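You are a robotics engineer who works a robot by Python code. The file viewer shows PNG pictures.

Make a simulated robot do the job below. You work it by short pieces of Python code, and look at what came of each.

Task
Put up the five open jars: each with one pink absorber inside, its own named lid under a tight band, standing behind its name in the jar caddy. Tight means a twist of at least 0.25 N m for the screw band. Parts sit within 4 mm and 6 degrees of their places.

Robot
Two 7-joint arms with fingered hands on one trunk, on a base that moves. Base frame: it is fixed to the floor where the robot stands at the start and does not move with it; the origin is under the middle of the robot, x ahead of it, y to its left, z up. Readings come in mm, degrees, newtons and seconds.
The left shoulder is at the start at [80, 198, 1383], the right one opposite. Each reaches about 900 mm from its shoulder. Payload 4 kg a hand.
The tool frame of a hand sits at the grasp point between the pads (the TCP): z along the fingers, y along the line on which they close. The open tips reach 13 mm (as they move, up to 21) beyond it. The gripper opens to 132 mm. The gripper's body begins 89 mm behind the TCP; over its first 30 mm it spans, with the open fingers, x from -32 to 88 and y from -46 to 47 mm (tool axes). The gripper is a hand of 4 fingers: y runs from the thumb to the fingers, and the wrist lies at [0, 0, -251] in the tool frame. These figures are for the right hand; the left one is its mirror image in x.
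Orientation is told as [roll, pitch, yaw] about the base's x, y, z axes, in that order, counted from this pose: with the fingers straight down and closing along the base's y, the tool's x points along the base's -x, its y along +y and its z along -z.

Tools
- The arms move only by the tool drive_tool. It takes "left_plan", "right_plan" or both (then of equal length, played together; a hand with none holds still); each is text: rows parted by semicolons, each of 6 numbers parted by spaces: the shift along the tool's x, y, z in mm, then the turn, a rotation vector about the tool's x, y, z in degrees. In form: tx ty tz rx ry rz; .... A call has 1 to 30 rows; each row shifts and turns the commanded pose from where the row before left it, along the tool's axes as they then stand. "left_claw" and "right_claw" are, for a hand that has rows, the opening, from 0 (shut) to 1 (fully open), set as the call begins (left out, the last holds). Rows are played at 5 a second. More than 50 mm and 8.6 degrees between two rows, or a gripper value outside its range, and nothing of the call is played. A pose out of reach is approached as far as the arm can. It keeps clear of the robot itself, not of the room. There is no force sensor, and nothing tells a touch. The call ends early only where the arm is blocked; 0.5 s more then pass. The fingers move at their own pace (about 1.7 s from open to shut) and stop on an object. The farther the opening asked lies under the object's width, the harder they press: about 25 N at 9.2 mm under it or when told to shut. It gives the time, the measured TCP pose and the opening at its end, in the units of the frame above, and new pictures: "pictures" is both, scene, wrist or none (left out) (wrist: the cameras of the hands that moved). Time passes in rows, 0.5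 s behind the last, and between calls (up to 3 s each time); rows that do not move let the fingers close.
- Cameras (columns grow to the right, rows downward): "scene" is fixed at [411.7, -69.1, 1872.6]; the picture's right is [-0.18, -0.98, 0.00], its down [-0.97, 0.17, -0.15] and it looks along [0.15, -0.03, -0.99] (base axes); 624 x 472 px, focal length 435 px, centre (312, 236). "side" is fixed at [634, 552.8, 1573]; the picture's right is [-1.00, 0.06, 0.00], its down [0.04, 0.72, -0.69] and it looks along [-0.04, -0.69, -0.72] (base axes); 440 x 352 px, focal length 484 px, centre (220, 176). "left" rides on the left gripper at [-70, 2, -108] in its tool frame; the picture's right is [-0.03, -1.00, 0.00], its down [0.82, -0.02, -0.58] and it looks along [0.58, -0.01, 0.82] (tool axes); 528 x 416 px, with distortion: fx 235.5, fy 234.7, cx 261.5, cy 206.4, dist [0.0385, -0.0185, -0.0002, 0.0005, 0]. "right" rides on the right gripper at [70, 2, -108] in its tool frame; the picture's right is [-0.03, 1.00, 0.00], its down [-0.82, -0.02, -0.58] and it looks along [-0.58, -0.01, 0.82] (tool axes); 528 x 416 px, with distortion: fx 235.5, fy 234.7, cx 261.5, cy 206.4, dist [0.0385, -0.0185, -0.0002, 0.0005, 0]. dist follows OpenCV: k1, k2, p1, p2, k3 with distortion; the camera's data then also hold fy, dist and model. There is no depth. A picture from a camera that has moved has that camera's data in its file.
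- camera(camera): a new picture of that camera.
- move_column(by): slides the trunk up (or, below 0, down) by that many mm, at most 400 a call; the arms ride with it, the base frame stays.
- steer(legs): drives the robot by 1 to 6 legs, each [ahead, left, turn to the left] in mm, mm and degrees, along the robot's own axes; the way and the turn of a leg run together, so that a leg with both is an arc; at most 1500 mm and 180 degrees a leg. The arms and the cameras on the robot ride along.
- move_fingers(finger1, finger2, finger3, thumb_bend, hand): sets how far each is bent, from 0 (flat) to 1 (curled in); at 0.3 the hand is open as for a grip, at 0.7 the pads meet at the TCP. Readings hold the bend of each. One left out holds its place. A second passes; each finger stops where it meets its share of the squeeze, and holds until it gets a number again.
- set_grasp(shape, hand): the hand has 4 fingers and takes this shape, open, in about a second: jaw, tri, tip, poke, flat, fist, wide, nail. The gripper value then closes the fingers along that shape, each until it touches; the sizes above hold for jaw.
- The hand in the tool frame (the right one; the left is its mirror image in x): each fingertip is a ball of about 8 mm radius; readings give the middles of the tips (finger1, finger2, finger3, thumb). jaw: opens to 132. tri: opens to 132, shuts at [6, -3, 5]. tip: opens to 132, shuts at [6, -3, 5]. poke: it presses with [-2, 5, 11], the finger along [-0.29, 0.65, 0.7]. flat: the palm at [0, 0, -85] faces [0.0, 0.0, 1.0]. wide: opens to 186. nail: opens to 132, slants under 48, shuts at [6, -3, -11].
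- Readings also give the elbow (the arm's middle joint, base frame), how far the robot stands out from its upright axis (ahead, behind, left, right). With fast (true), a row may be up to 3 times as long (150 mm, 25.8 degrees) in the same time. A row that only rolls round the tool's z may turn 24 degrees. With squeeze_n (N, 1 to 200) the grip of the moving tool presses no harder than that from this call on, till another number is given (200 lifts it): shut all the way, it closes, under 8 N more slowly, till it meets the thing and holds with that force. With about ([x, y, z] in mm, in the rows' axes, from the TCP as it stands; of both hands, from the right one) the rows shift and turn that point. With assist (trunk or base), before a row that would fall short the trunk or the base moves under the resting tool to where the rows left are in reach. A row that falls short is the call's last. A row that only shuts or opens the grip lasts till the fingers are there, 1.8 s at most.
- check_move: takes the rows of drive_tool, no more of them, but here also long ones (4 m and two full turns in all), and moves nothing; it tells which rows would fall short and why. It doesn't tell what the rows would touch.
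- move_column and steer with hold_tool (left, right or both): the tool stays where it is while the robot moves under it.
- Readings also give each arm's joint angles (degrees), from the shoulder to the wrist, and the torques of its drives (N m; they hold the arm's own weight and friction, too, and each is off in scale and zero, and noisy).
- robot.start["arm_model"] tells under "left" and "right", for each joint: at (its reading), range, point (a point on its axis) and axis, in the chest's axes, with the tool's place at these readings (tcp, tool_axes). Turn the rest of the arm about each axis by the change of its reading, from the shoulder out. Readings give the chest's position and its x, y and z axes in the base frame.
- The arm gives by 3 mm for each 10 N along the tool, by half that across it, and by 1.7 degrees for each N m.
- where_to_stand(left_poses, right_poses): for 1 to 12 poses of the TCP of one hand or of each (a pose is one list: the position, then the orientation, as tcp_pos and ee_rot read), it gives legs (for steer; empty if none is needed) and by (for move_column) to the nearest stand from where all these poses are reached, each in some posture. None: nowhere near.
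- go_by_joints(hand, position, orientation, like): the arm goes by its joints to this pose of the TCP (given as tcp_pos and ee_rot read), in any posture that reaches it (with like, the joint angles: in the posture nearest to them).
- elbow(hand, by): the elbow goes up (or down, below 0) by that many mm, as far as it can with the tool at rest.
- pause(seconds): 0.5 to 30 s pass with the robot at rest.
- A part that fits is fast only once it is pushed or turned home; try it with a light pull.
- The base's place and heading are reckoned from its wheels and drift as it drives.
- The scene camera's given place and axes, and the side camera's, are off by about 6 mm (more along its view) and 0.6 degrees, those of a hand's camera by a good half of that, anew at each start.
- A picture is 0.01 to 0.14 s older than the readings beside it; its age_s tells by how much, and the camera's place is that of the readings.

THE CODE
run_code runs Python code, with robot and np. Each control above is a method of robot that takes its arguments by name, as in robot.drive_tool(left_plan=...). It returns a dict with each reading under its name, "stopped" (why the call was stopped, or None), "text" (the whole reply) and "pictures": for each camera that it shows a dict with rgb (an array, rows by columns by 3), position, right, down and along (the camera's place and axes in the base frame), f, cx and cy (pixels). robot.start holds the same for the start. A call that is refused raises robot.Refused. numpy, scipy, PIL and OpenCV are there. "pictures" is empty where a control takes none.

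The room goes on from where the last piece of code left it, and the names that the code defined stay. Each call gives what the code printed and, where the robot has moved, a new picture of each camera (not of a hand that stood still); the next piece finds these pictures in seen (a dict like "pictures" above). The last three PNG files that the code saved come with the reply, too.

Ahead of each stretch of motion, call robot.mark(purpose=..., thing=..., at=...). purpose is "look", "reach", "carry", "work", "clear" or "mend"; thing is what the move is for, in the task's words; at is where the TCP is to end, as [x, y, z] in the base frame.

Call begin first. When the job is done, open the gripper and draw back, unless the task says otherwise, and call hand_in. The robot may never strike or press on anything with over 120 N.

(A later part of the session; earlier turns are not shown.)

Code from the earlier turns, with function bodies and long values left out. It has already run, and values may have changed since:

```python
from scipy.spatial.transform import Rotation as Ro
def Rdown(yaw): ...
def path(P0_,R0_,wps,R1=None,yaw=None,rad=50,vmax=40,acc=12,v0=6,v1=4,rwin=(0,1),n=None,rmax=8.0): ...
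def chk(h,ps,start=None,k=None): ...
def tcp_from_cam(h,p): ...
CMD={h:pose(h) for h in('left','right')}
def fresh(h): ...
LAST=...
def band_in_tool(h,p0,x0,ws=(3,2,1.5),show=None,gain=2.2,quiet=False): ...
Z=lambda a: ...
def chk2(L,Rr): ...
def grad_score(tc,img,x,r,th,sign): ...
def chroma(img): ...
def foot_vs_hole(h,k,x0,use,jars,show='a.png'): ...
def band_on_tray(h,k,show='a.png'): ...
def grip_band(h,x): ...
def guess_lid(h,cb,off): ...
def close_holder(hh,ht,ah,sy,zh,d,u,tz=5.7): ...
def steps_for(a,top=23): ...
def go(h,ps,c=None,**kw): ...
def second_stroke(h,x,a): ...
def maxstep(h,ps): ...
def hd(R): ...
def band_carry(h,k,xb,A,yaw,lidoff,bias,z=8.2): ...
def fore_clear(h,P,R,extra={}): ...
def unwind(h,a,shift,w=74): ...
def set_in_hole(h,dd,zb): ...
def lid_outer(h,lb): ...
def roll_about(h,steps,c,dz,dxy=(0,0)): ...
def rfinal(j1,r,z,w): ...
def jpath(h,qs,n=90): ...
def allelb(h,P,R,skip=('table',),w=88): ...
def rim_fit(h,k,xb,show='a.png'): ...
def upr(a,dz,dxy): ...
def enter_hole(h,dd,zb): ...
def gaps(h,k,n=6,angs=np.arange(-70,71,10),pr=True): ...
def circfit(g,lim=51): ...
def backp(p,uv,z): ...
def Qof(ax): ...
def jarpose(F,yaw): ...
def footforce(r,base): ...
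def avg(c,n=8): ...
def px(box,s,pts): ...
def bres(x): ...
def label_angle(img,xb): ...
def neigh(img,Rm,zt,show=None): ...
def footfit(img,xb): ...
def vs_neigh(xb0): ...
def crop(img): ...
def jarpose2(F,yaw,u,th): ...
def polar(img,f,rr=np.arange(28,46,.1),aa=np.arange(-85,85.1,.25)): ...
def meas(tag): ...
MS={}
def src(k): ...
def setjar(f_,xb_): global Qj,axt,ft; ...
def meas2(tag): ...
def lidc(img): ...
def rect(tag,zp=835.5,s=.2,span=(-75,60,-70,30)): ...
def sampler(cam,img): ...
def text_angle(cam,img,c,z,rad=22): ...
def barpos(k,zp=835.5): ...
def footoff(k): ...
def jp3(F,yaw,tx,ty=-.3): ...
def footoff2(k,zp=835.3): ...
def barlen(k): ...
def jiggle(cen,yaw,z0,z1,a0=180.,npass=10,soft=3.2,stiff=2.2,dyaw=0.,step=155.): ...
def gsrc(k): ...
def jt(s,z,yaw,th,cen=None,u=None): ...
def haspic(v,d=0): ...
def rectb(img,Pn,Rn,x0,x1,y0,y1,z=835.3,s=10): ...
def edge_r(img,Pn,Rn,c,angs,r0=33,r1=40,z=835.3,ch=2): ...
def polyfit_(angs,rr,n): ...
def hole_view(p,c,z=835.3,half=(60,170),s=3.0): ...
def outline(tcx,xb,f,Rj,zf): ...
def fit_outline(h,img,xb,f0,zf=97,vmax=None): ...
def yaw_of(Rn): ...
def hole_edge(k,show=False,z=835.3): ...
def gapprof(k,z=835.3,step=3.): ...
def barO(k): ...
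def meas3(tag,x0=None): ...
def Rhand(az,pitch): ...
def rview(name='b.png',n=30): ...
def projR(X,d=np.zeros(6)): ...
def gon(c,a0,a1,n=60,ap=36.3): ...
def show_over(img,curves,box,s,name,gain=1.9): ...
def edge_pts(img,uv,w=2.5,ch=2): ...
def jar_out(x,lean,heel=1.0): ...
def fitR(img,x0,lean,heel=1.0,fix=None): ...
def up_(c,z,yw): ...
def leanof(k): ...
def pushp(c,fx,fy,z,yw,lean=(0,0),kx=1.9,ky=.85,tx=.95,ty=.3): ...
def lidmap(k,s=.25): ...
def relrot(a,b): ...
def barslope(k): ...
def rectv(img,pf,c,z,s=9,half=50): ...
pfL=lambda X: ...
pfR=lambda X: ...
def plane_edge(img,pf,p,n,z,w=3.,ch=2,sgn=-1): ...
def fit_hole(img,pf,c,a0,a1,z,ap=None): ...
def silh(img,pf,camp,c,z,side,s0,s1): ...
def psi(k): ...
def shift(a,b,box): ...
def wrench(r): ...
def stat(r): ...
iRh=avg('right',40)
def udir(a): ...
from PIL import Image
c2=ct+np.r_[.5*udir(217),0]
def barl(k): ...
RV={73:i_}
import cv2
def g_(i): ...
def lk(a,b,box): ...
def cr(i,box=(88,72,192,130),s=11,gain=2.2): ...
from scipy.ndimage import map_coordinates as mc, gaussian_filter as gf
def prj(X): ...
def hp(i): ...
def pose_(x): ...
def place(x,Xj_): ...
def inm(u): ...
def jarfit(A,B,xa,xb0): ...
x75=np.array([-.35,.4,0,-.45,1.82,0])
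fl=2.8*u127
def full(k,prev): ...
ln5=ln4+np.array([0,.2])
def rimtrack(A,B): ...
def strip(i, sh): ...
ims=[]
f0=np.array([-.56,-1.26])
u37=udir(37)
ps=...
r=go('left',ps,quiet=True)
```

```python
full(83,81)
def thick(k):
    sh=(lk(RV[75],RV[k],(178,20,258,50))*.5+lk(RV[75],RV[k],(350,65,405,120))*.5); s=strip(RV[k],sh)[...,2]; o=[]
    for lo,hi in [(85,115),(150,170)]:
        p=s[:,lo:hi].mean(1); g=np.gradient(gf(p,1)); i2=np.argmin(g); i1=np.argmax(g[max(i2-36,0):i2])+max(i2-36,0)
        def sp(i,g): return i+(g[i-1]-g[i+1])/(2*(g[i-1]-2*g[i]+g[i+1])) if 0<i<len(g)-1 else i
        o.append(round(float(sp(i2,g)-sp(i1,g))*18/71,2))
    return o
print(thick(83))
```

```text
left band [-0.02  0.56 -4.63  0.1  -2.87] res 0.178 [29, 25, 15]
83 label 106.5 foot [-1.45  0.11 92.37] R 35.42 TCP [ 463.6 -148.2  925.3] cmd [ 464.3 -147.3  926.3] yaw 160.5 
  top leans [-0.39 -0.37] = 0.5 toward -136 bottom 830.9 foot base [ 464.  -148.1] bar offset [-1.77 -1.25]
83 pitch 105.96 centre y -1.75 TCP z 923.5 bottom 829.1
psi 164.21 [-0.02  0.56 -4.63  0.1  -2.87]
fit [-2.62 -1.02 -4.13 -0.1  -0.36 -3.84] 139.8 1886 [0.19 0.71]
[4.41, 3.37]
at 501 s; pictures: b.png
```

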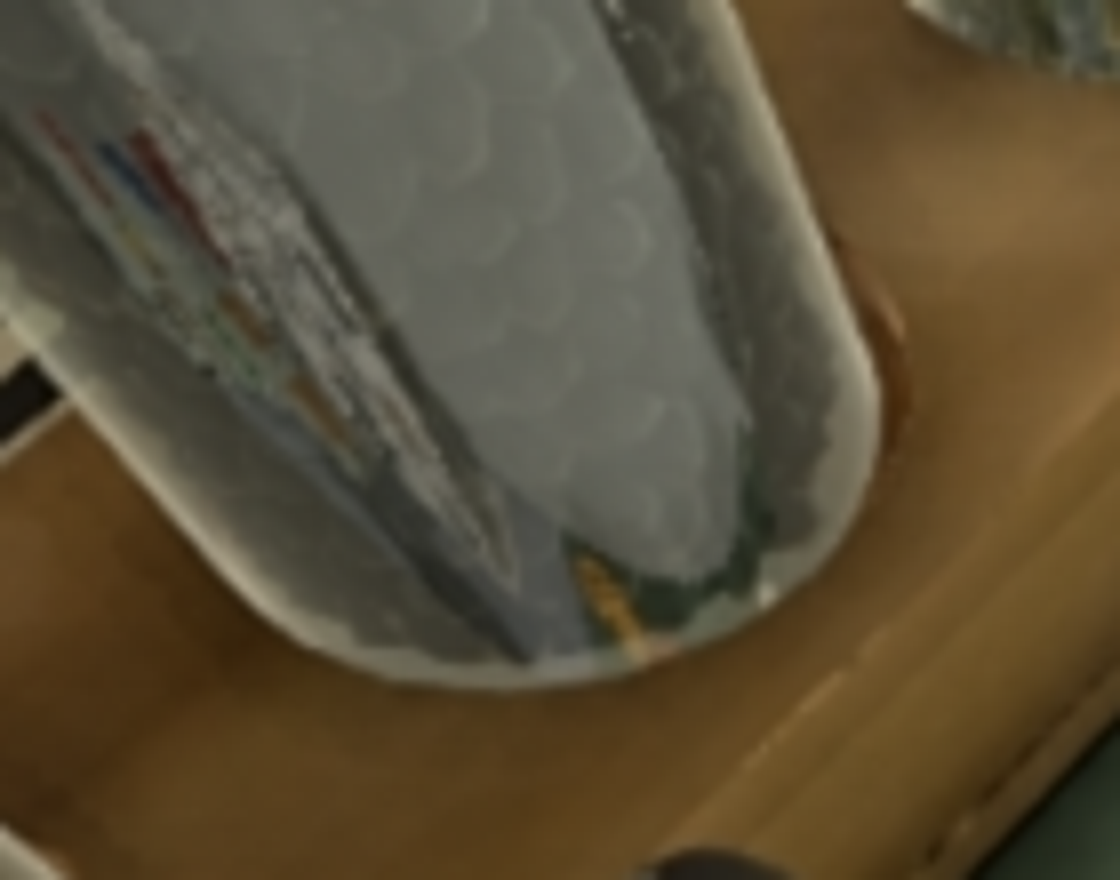

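```python
def find(o,name,d=0):
    if isinstance(o,np.ndarray) and o.ndim==3 and o.shape[:2]==(416,528): yield name,o
    elif d<2 and isinstance(o,dict) and len(o)<200:
        for k,v in list(o.items()): yield from find(v,f'{name}[{k!r}]',d+1)
    elif d<2 and isinstance(o,(list,tuple)) and len(o)<100:
        for k,v in enumerate(o): yield from find(v,f'{name}[{k}]',d+1)
found=[]
for n,o in list(globals().items()):
    if n in('MS','RV','found') or n.startswith('__'): continue
    found+=list(find(o,n))
ref_=RV[81].mean(2)
out=[]
for n,o in found:
    g=o.mean(2); out.append((n,round(float(np.corrcoef(g[:250].ravel(),ref_[:250].ravel())[0,1]),2)))
print(len(out)); print([o for o in out if o[1]>.7]); print([o[0] for o in out if o[1]<=.7])
```

```text
114
[("seen['right']['rgb']", 0.99), ("pr_['rgb']", 0.99), ('iR1', 0.99), ("pR1['rgb']", 0.99), ('iR2', 0.99), ('iR3', 0.99), ("pRn['rgb']", 0.99), ('iR4', 0.99), ('iR5', 0.99), ('iR6', 0.99), ('iR7', 0.99), ('iR8', 0.99), ('iR9', 0.98), ('iR10', 0.99), ('iRs', 0.99), ('iR11', 0.98), ('i_', 0.95), ('iR12', 0.98), ('iR13', 0.99), ('iR14', 0.99), ('iRh', 0.98), ('iR15', 0.98), ('iR16', 0.99), ('iR17', 0.99), ('iR18', 0.99), ('iR19', 0.99), ('iR20', 0.98), ('iR21', 0.98), ('iR22', 0.99)]
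["seen['left']['rgb']", "P0['right']['rgb']", "P0['left']['rgb']", "PA['left']['rgb']", "PA['right']['rgb']", "Pp['right']['rgb']", "Pp['left']['rgb']", "pl_['rgb']", "p0['rgb']", "tc['rgb']", "p1['rgb']", "tcr['rgb']", "pband0['rgb']", "pbandcam['rgb']", 'img', "pL_['rgb']", "pics['p']['rgb']", "pics['pl_']['rgb']", "pics['pr_']['rgb']", "pics['p0']['rgb']", "pics['tc']['rgb']", "pics['p1']['rgb']", "pics['tcr']['rgb']", "pics['pband0']['rgb']", "pics['pbandcam']['rgb']", "pics['pL_']['rgb']", "pL2['rgb']", "pl_half['rgb']", "pl_1['rgb']", "pl_2['rgb']", 'avgimg', "pR_['rgb']", "st['right']['rgb']", "st['left']['rgb']", "pL['rgb']", 'IMG_NOW', 'iR', 'iL', "pR0['rgb']", "pR['rgb']", 'IMG_K1', 'IMG_K2', 'IMG_K3', 'IMG_K4', 'IMG_K5', 'IMG_K6', 'IMG_K7', 'img19', 'img20', 'img21', 'img22', 'imH', "tcL['rgb']", "cands['P0_right']['rgb']", "cands['P0_left']['rgb']", "cands['PA_left']['rgb']", "cands['PA_right']['rgb']", "cands['Pp_right']['rgb']", "cands['Pp_left']['rgb']", "cands['st_right']['rgb']", "cands['st_left']['rgb']", "cands['pl_']['rgb']", "cands['pr_']['rgb']", "cands['p1']['rgb']", "cands['pband0']['rgb']", "cands['pL_']['rgb']", "cands['pL2']['rgb']", "cands['pR_']['rgb']", "cands['pL']['rgb']", "cands['pR0']['rgb']", "cands['pR']['rgb']", "dd_['right']['rgb']", "dd_['left']['rgb']", 'lst[0][1]', 'lst[1][1]', 'lst[2][1]', 'lst[3][1]', 'lst[5][1]', 'lst[6][1]', 'lst[7][1]', 'lst[8][1]', "tcR['rgb']", 'iLs', "pLs['rgb']", 'iLh']
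at 501 s; pictures: none, as the robot has not moved
```

```python
from PIL import ImageDraw
names=['iR%d'%i for i in range(1,23)]+['iRh']
tiles=[]
for n in names+['RV83']:
    i=RV[83] if n=='RV83' else globals()[n]
    sh=lk(RV[75],i,(178,20,258,50))
    M=np.float32([[4,0,-4*(88+sh[0])],[0,4,-4*(62+sh[1])]])
    t=cv2.warpAffine(np.clip(i*2.2,0,255).astype(np.uint8),M,(416,272),flags=cv2.INTER_LANCZOS4)
    im=Image.fromarray(t); ImageDraw.Draw(im).text((4,256),n,fill=(255,255,0)); tiles.append(np.array(im))
Image.fromarray(np.vstack([np.hstack(tiles[r*3:r*3+3]) for r in range(4)])).save('a.png')
Image.fromarray(np.vstack([np.hstack(tiles[12+r*3:12+r*3+3]) for r in range(4)])).save('b.png')
```

```text
at 501 s; pictures: a.png, b.png
```

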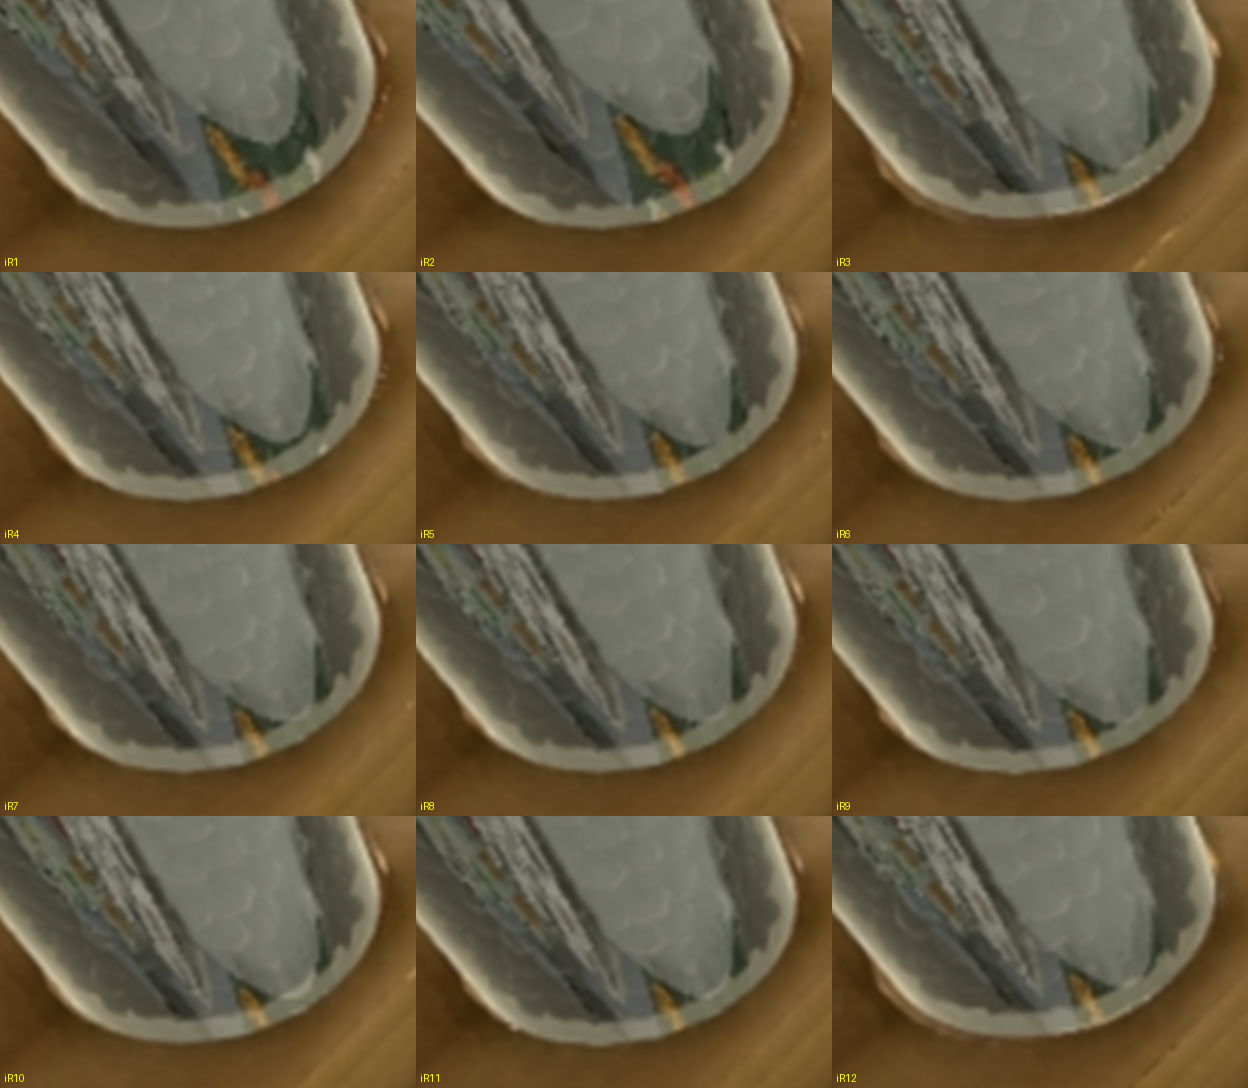

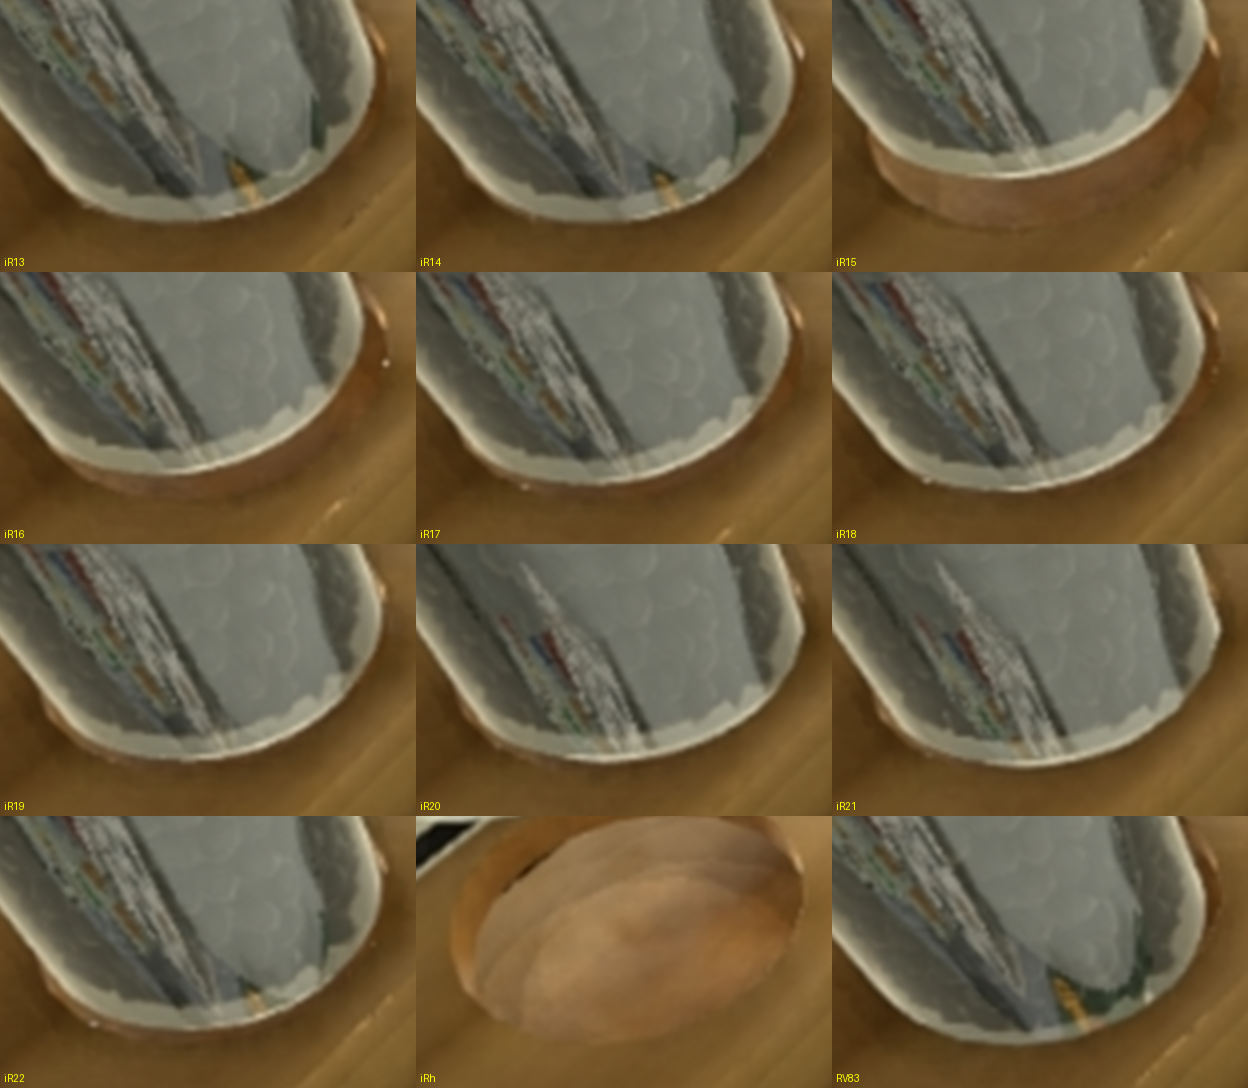

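```python
for j in range(1,12):
    RV['t']=globals()['iR%d'%j]; print(j,thick('t'),end='; ')
print([ (k,thick(k)) for k in (75,76,77,78,79,80,81,82,83)])
Image.fromarray(np.clip((iRh-8)*2.4,0,255).astype(np.uint8)).crop((70,20,210,135)).resize((1260,1035),Image.LANCZOS).save('b.png')
print(prj(np.array([[463-36.3*.92,-147+36.3*.39,z] for z in (834.5,829.5,826.5,824.5,809)])).round(1))
```

```text
1 [7.69, 6.14]; 2 [7.44, 5.26]; 3 [4.27, 6.39]; 4 [5.78, 5.58]; 5 [6.29, 5.88]; 6 [6.11, 5.73]; 7 [5.95, 5.61]; 8 [5.8, 5.61]; 9 [5.94, 5.52]; 10 [5.89, 5.76]; 11 [6.03, 5.55]; [(75, [7.62, 6.28]), (76, [7.38, 6.11]), (77, [6.67, 5.39]), (78, [6.6, 5.12]), (79, [4.56, 3.22]), (80, [4.47, 3.24]), (81, [5.32, 3.31]), (82, [4.45, 3.27]), (83, [4.41, 3.37])]
[[124.2  65.6]
 [127.2  70.6]
 [129.   73.6]
 [130.2  75.5]
 [138.7  89.3]]
at 501 s; pictures: b.png
```

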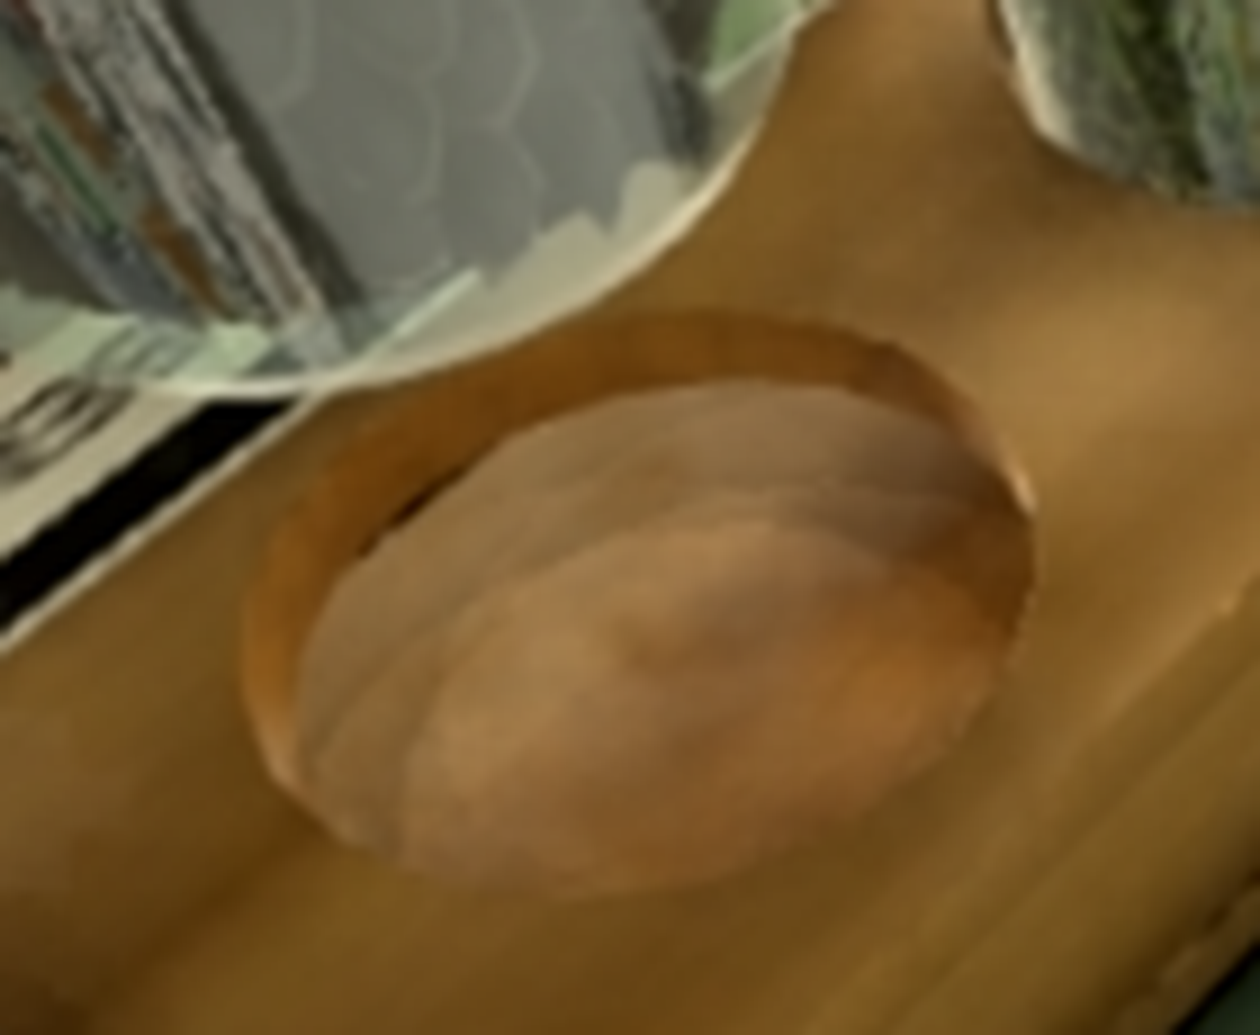

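```python
robot.mark(purpose='mend',thing='centre the black beans jar in its hole',at=[463,-147,926])
ps=[pushp(c2,*(f0+f*u37),-6.0,yw,ln5+.2*u37,tx=.9) for f,yw in [(2.8,161.2),(2.2,162.1),(2.0,163.0)]]
r=go('left',ps,quiet=True); stat(r); print(r['stopped'],r['left_grip_width'],r['left_joint angles'])
```

```text
t 502.4 F [-2.1 -1.  -2.6] Mz -0.58 z 925.6 ez -0.3 twist 0.59 yaw 162.2
None 57.2 [-44.7, -56.0, 83.3, 87.0, 61.8, -150.1, -1.2]
at 502 s; pictures: scene, side
```

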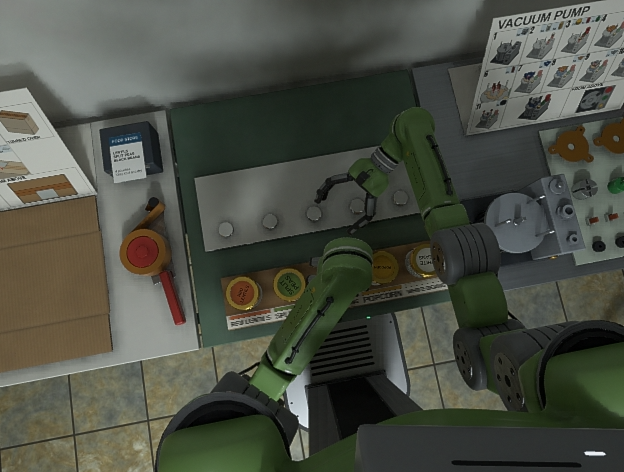

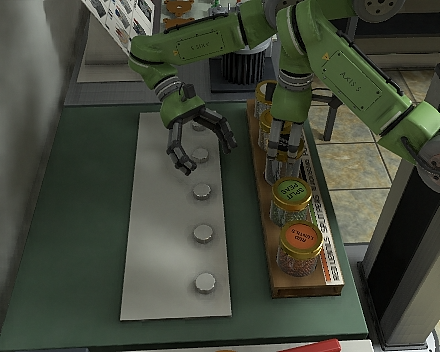

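```python
full(84,81); print(thick(84))
```

```text
left band [-0.09  0.64 -5.    0.5  -2.59] res 0.144 [26, 25, 14]
84 label 107.5 foot [-0.63 -0.32 92.  ] R 35.36 TCP [ 462.6 -149.   925.4] cmd [ 464.  -147.4  925.9] yaw 162.0 
  top leans [-0.26 -0.2 ] = 0.3 toward -142 bottom 831.4 foot base [ 462.7 -149.2] bar offset [-1.83 -1.16]
84 pitch 106.01 centre y -1.7 TCP z 923.5 bottom 829.5
psi 164.4 [-0.09  0.64 -5.    0.5  -2.59]
fit [-2.65 -1.14 -4.03 -0.1  -0.23 -3.73] 122.1 1934 [0.05 0.3 ]
[4.82, 3.24]
at 502 s; pictures: b.png
```

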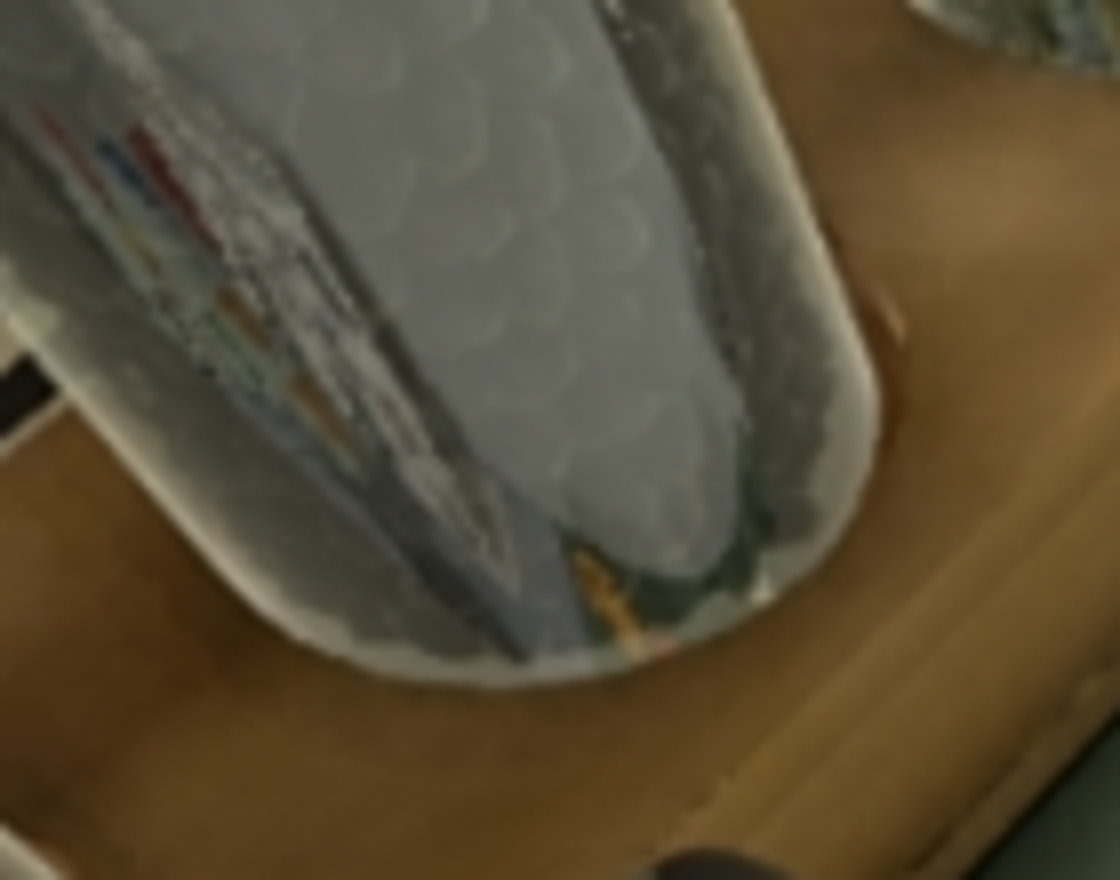

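```python
ps=[pushp(c2,*(f0+f*u37),-6.3,yw,ln5+.2*u37,tx=.9) for f,yw in [(1.2,161.2),(.6,159.6),(.3,158.4),(.3,157.4)]]
r=go('left',ps,quiet=True); stat(r); print(r['stopped'],r['left_grip_width'],r['left_joint angles'])
```

```text
t 503.7 F [-1.6 -1.1 -3.3] Mz 0.85 z 925.7 ez 0.1 twist -0.85 yaw 159.0
None 56.8 [-44.0, -55.8, 84.0, 85.9, 63.4, -151.2, -3.7]
at 504 s; pictures: scene, left, side
```

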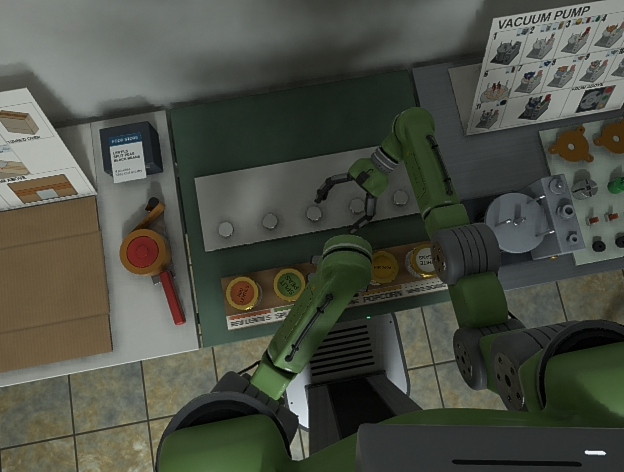

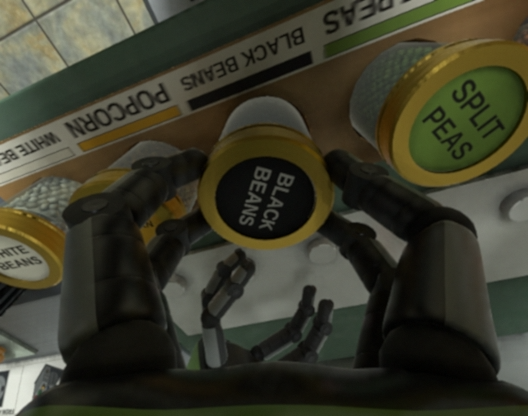

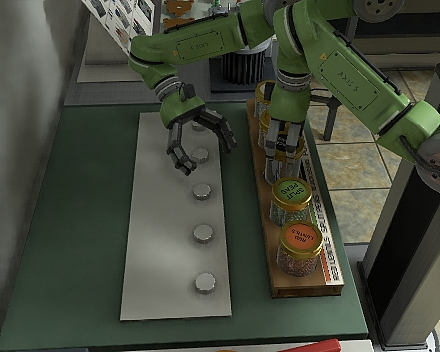

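```python
full(85,81); print(thick(85))
```

```text
left band [-0.14  0.82 -4.34  0.48 -1.36] res 0.164 [29, 25, 12]
85 label 105.0 foot [ 0.33 -0.53 92.66] R 35.39 TCP [ 463.2 -146.8  924.3] cmd [ 463.6 -147.7  925.6] yaw 158.9 
  top leans [ 0.02 -0.35] = 0.4 toward -86 bottom 829.6 foot base [ 462.7 -146.9] bar offset [-1.69 -1.57]
85 pitch 105.31 centre y -1.75 TCP z 923.7 bottom 829.0
psi 164.02 [-0.14  0.82 -4.34  0.48 -1.36]
fit [-2.12 -1.49 -3.24  0.2  -0.25 -3.88] 116.1 1875 [ 0.05 -0.08]
[4.78, 3.42]
at 504 s; pictures: b.png
```

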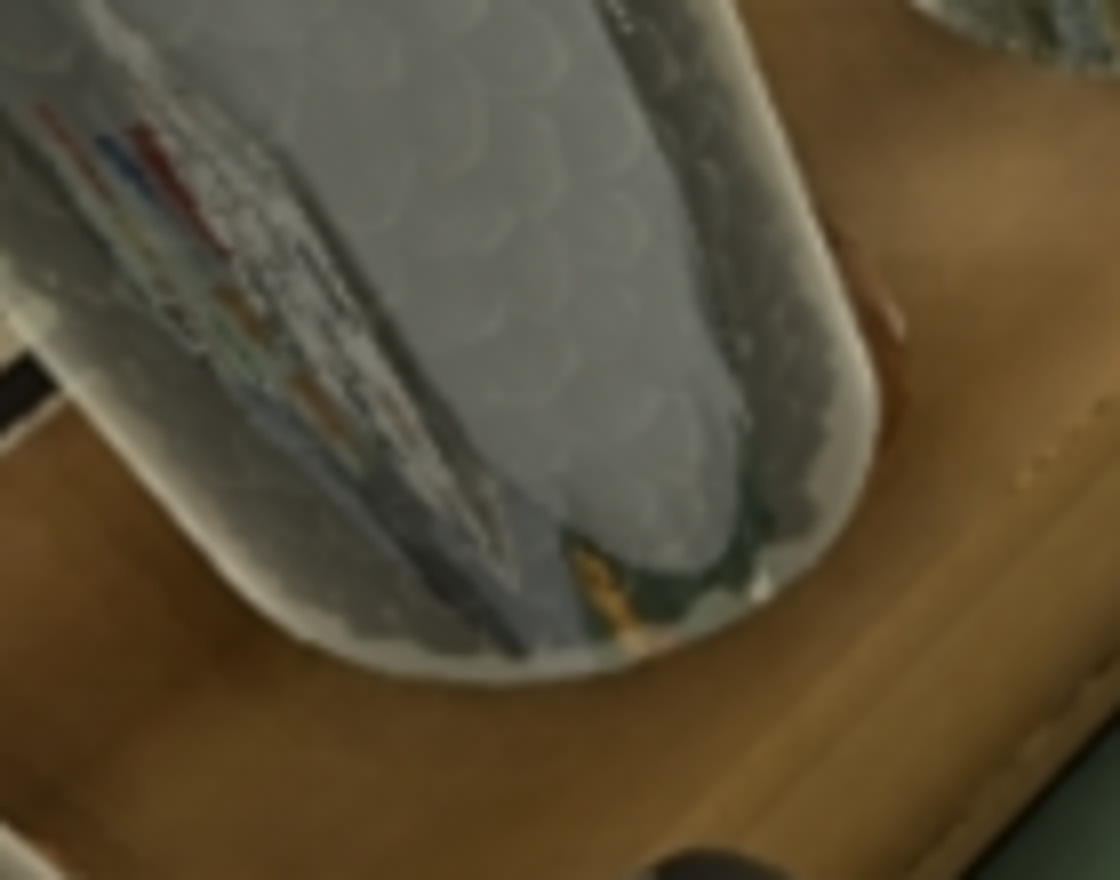

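```python
xb,f,_,img,Pn,Rn=MS[85]
robot.mark(purpose='reach',thing='top of the black beans jar, to press it home',at=[463,-148,942])
p0_,R0__=pushp(c2,*f0,-6.3,160.3,ln5+.2*u37,tx=.9)
print(p0_)
Pt=np.array([463.,-147.8,953.]); Rt=Rdown(160.)
up1=path(p0_,R0__,[Pt],R1=Rt,vmax=14,v0=7,v1=5)
chk('left',[(p0_,R0__)]+up1)
r=go('left',[(p0_,R0__)]*2,68,quiet=True); print(r['left_grip_width'])
r=go('left',up1,quiet=True); stat(r); print(r['left_fingertips'],r['left_joint angles'])
```

```text
[ 463.43781349 -147.76045811  925.6128261 ]
left 4 1 every row is in reach
65.2
   t 505.5 F [ 1.3 -1.   2.2] Mz -0.07 z 952.6 ez -0.4 twist 0.08 yaw 160.2
[[-17.9, 42.1, 4.8], [18.4, 42.0, 4.8], [18.7, -40.6, 5.0], [-18.3, -42.1, 5.2]] [-44.5, -60.7, 92.4, 84.0, 66.0, -154.5, 0.6]
at 506 s; pictures: scene, left, side
```

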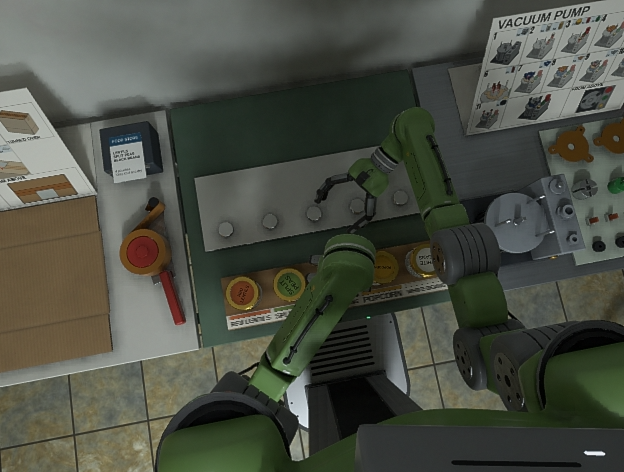

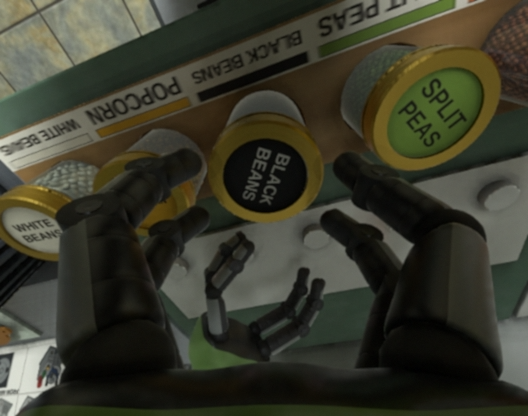

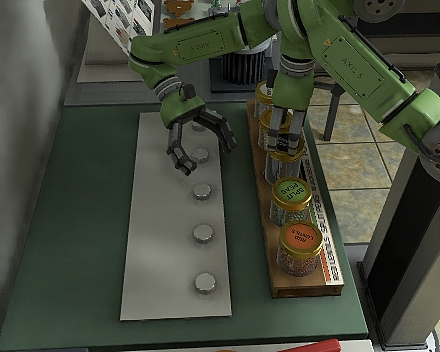

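```python
img=avg('left',20); p0=fresh('left'); Pn,Rn=tcp_from_cam('left',p0); q=dict(p0); q['rgb']=img
xb=band_in_tool('left',q,np.array([0.3,.5,23.5,0,0]),ws=(8,6,4,3,2,1.5)); print(xb.round(2),(Pn+Rn@xb[:3]).round(1),(CMD['left'][0]+CMD['left'][1]@xb[:3]).round(1))
RV[86]=rview('b.png'); print(thick(86)); base0=np.array(r['left_joint torques'])
```

```text
left band [ 1.1   0.44 23.8   0.46 -1.23] res 0.212 [30, 26, 14]
[ 1.1   0.44 23.8   0.46 -1.23] [ 463.4 -149.2  928.5] [ 463.9 -148.6  929.2]
[5.05, 3.25]
at 506 s; pictures: b.png
```

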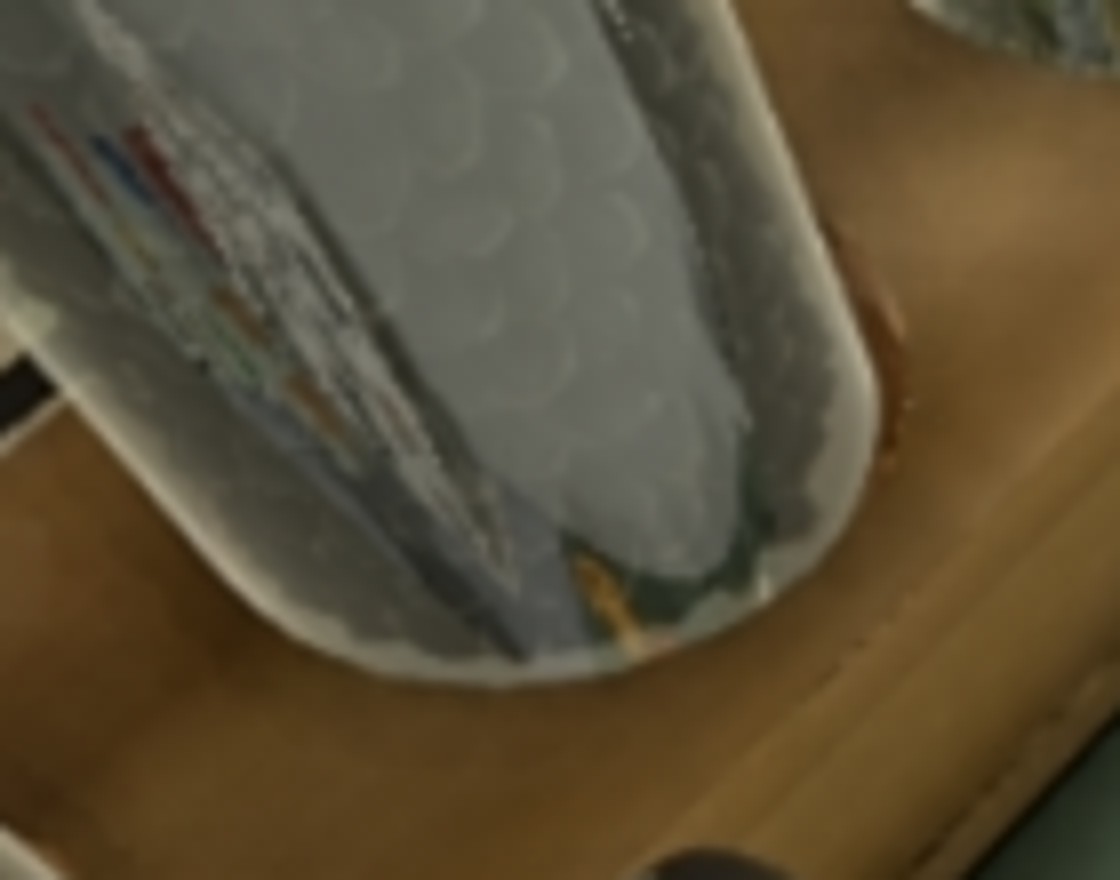

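```python
robot.mark(purpose='work',thing='press the black beans jar home in the jar caddy',at=[464,-148,921])
xy=np.array([463.8,-148.4])
ps=[(np.r_[xy,z],Rt) for z in (952,950.5,948.5,946,943,939,933,926,920,917)]
r=go('left',ps,0,quiet=True); stat(r); print(r['stopped'],r['left_grip_width'],r['left_fingertips'],r['left_bend'],r['left_tcp_pos'],r['left_ee_rot'])
```

```text
t 508.2 stopped stopped in row 10 (left hand): the arm was blocked; the commanded pose is now the measured one chest [195.0, -159.3, 1306.3]
  left [470.8, -149.6, 942.6] [-0.2, 0.7, 160.1] err [7.0, -1.2, 25.6] [-0.05, -0.73, 0.1] w 34.4 
    q [-44.5, -56.7, 88.9, 84.3, 66.5, -156.2, 1.6] tq [-0.89, 2.86, 7.16, 5.32, 0.58, 0.49, -0.23] 
    tips [[-17.9, 22.5, 4.0], [17.9, 14.2, 4.4], [17.6, -19.4, 3.4], [-19.6, -27.2, 3.9]]
Traceback (most recent call last):
  File "code538", line 4, in <module>
    r=go('left',ps,0,quiet=True); stat(r); print(r['stopped'],r['left_grip_width'],r['left_fingertips'],r['left_bend'],r['left_tcp_pos'],r['left_ee_rot'])
  File "code189", line 7, in go
    def go(h,ps,c=None,**kw): return drive(ps,None,lc=c,**kw) if h=='left' else drive(None,ps,rc=c,**kw)
                                     ~~~~~^^^^^^^^^^^^^^^^^^^
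  File "code40", line 9, in drive
    with contextlib.redirect_stdout(b): return _drive(*a,**k)
                                               ~~~~~~^^^^^^^^
  File "code15", line 24, in drive
    raise RuntimeError('stopped: '+str(r['stopped']))
RuntimeError: stopped: stopped in row 10 (left hand): the arm was blocked; the commanded pose is now the measured one
at 508 s; pictures: scene, left, side
```

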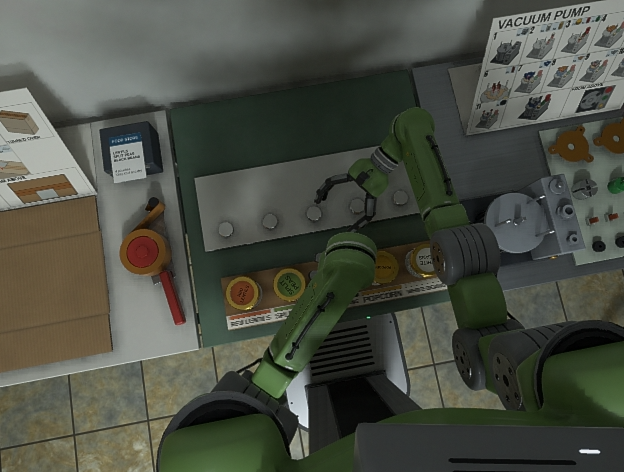

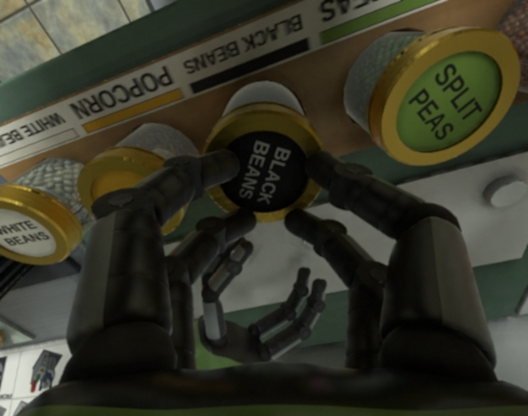

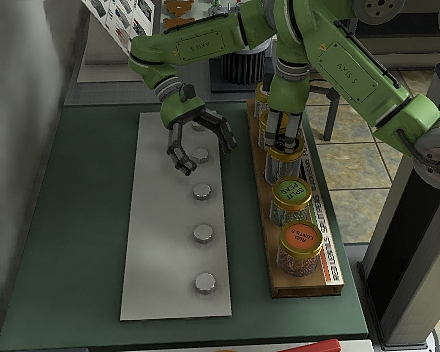

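```python
RV[87]=rview('b.png'); print(thick(87))
```

```text
[4.13, 3.04]
at 509 s; pictures: b.png
```

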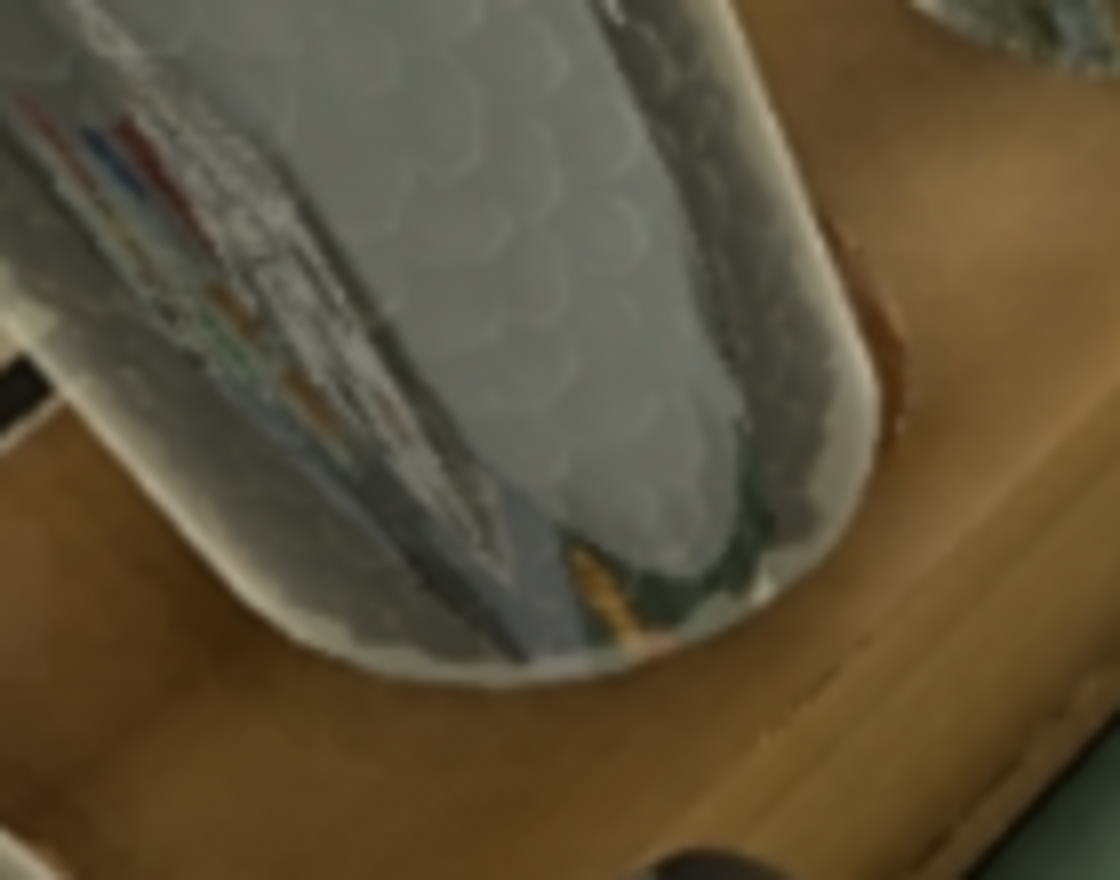

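```python
r=robot.camera(camera='left'); print(r['text'][:1500]); print(CMD['left'][0])
Image.fromarray(np.clip(avg('left',10)*1.8,0,255).astype(np.uint8)).resize((1056,832),Image.BICUBIC).save('a.png')
for k in (86,87):
    x,c_,n_,sh=jarfit(RV[75],RV[k],x75,np.array([-2.0,-1.4,-2.5,0,-.4,-4.3])); print(k,x.round(2),round(c_,1),sh.round(2))
print(lk(RV[86],RV[87],(178,20,258,50)),lk(RV[86],RV[87],(50,0,110,20)),lk(RV[86],RV[87],(128,70,162,98)))
print(LAST['text'][:600])
```

```text
taken
[ 470.8 -149.6  942.6]
86 [-2.32 -1.32 -3.42  0.03 -0.42 -4.04] 108.6 [0.14 0.14]
87 [-2.35 -1.35 -3.65  0.07 -0.57 -4.21] 125.8 [0.28 0.06]
[ 0.04199195 -0.14560289] [-0.27112321  1.39947918] [-0.02408071  0.17017771]
clock: 508.2
left_tcp_pos: [470.8, -149.6, 942.6]
left_ee_rot: [-0.2, 0.7, 160.1]
left_grip_width: 34.4
left_shape: jaw
left_bend: [0.61, 0.67, 0.63, 0.57]
left_fingertips: [[-17.9, 22.5, 4.0], [17.9, 14.2, 4.4], [17.6, -19.4, 3.4], [-19.6, -27.2, 3.9]]
left_joint angles: [-44.5, -56.7, 88.9, 84.3, 66.5, -156.2, 1.6]
left_joint torques: [-0.89, 2.86, 7.16, 5.32, 0.58, 0.49, -0.23]
left_elbow: [259.4, 52.2, 1087.9]
right_tcp_pos: [612.5, -182.7, 867.1]
right_ee_rot: [0.0, 57.2, -54.9]
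right_grip_width: 87.9
right_shape: jaw
right_bend: [0.43, 0.43, 0.44, 0.43]
right_fingertips: [[17.6, 52.7, 5.
at 509 s; pictures: a.png
```

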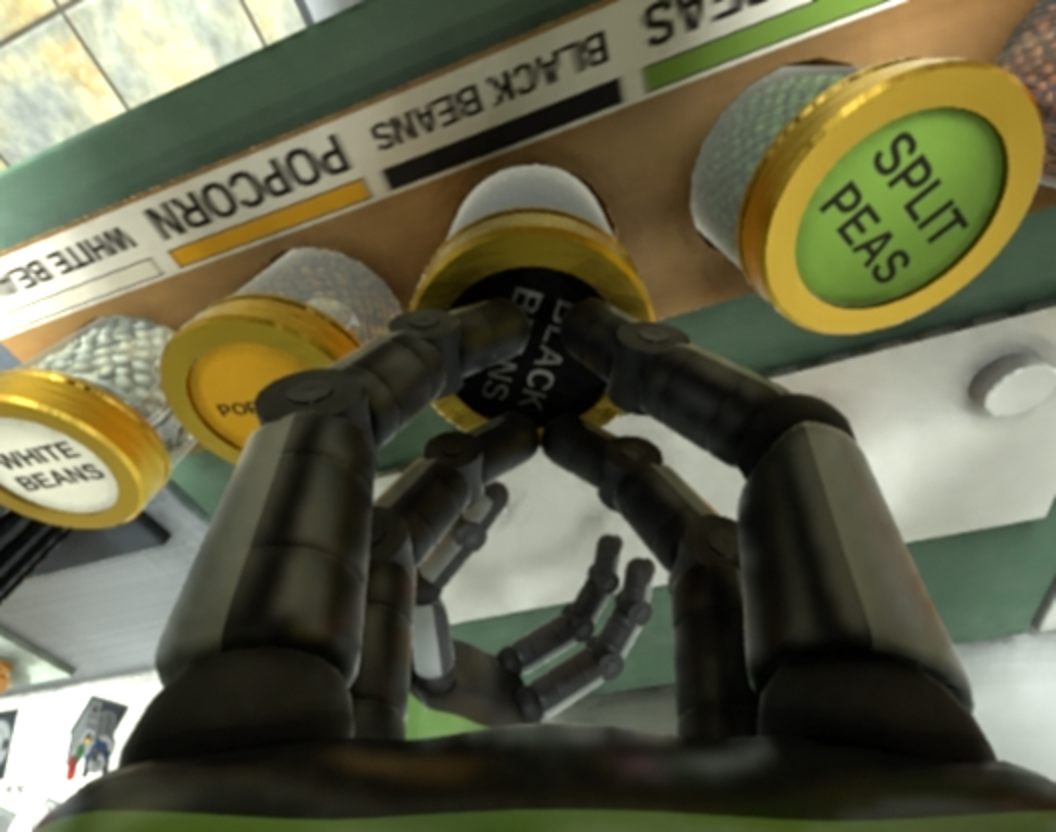

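```python
robot.mark(purpose='work',thing='press the black beans jar home in the jar caddy',at=[464,-148,921])
def top_(z,lean=(0,0),yw=160.):
    l=np.array(lean,float); a=np.linalg.norm(l)+1e-9; Rm=Ro.from_rotvec(np.radians(a)*np.cross([0,0,1.],np.r_[l/a,0])).as_matrix()
    return np.r_[xy,z]+Rm@np.array([0,0,109.])-[0,0,109.],Rm@Rdown(yw)
P1=CMD['left'][0]
ps=[(P1+[-1.5,0,3],Rt),(np.r_[xy+[2,0],946.5],Rt),top_(946),top_(943)]
r=go('left',ps,0,quiet=True); stat(r); print(r['left_grip_width'],r['left_fingertips'],r['left_tcp_pos'])
```

```text
t 510.4 F [-0.4  0.3  4.9] Mz -0.07 z 943.1 ez 0.1 twist 0.07 yaw 160.1
0.0 [[-18.3, 3.9, 5.0], [17.8, 3.7, 5.9], [17.6, -4.5, 5.5], [-19.1, -5.8, 4.0]] [460.7, -148.8, 943.1]
at 510 s; pictures: scene, left, side
```

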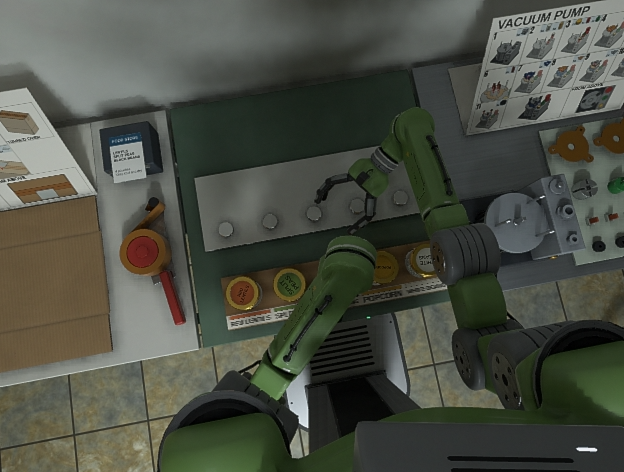

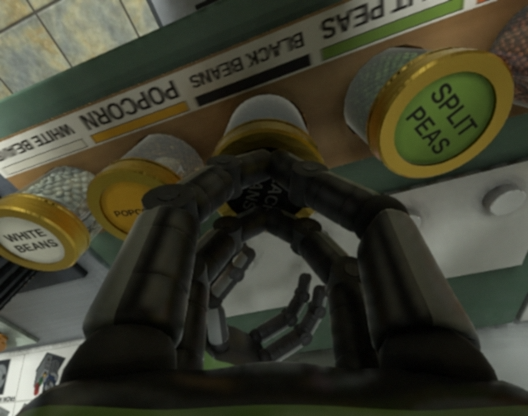

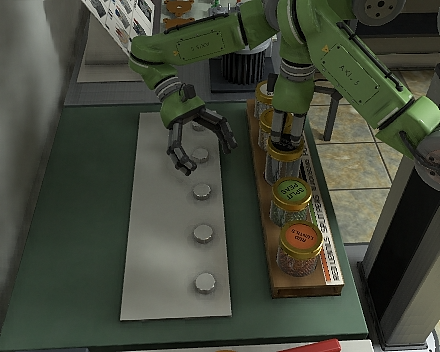

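```python
img=avg('left',20); p0=fresh('left'); Pn,Rn=tcp_from_cam('left',p0); q=dict(p0); q['rgb']=img
print(Pn.round(1),Ro.from_matrix(Rn@CMD['left'][1].T).as_rotvec(degrees=True).round(2),r['left_ee_rot'])
Image.fromarray(np.clip(img*1.8,0,255).astype(np.uint8)).crop((150,70,380,260)).resize((1150,950),Image.BICUBIC).save('a.png')
try:
    xb=band_in_tool('left',q,np.array([3,.5,14.5,0,0]),ws=(4,3,2,1.5)); print(xb.round(2),(Pn+Rn@xb[:3]).round(1))
except Exception as e: print(e)
```

```text
[ 460.5 -148.2  942.2] [-0.26 -0.04 -0.02] [0.3, 0.3, 160.1]
left band [ 2.94 -0.12 14.19 -0.72  1.36] res 0.333 [16, 10, 16]
[ 2.94 -0.12 14.19 -0.72  1.36] [ 463.4 -149.1  928.1]
at 510 s; pictures: a.png
```

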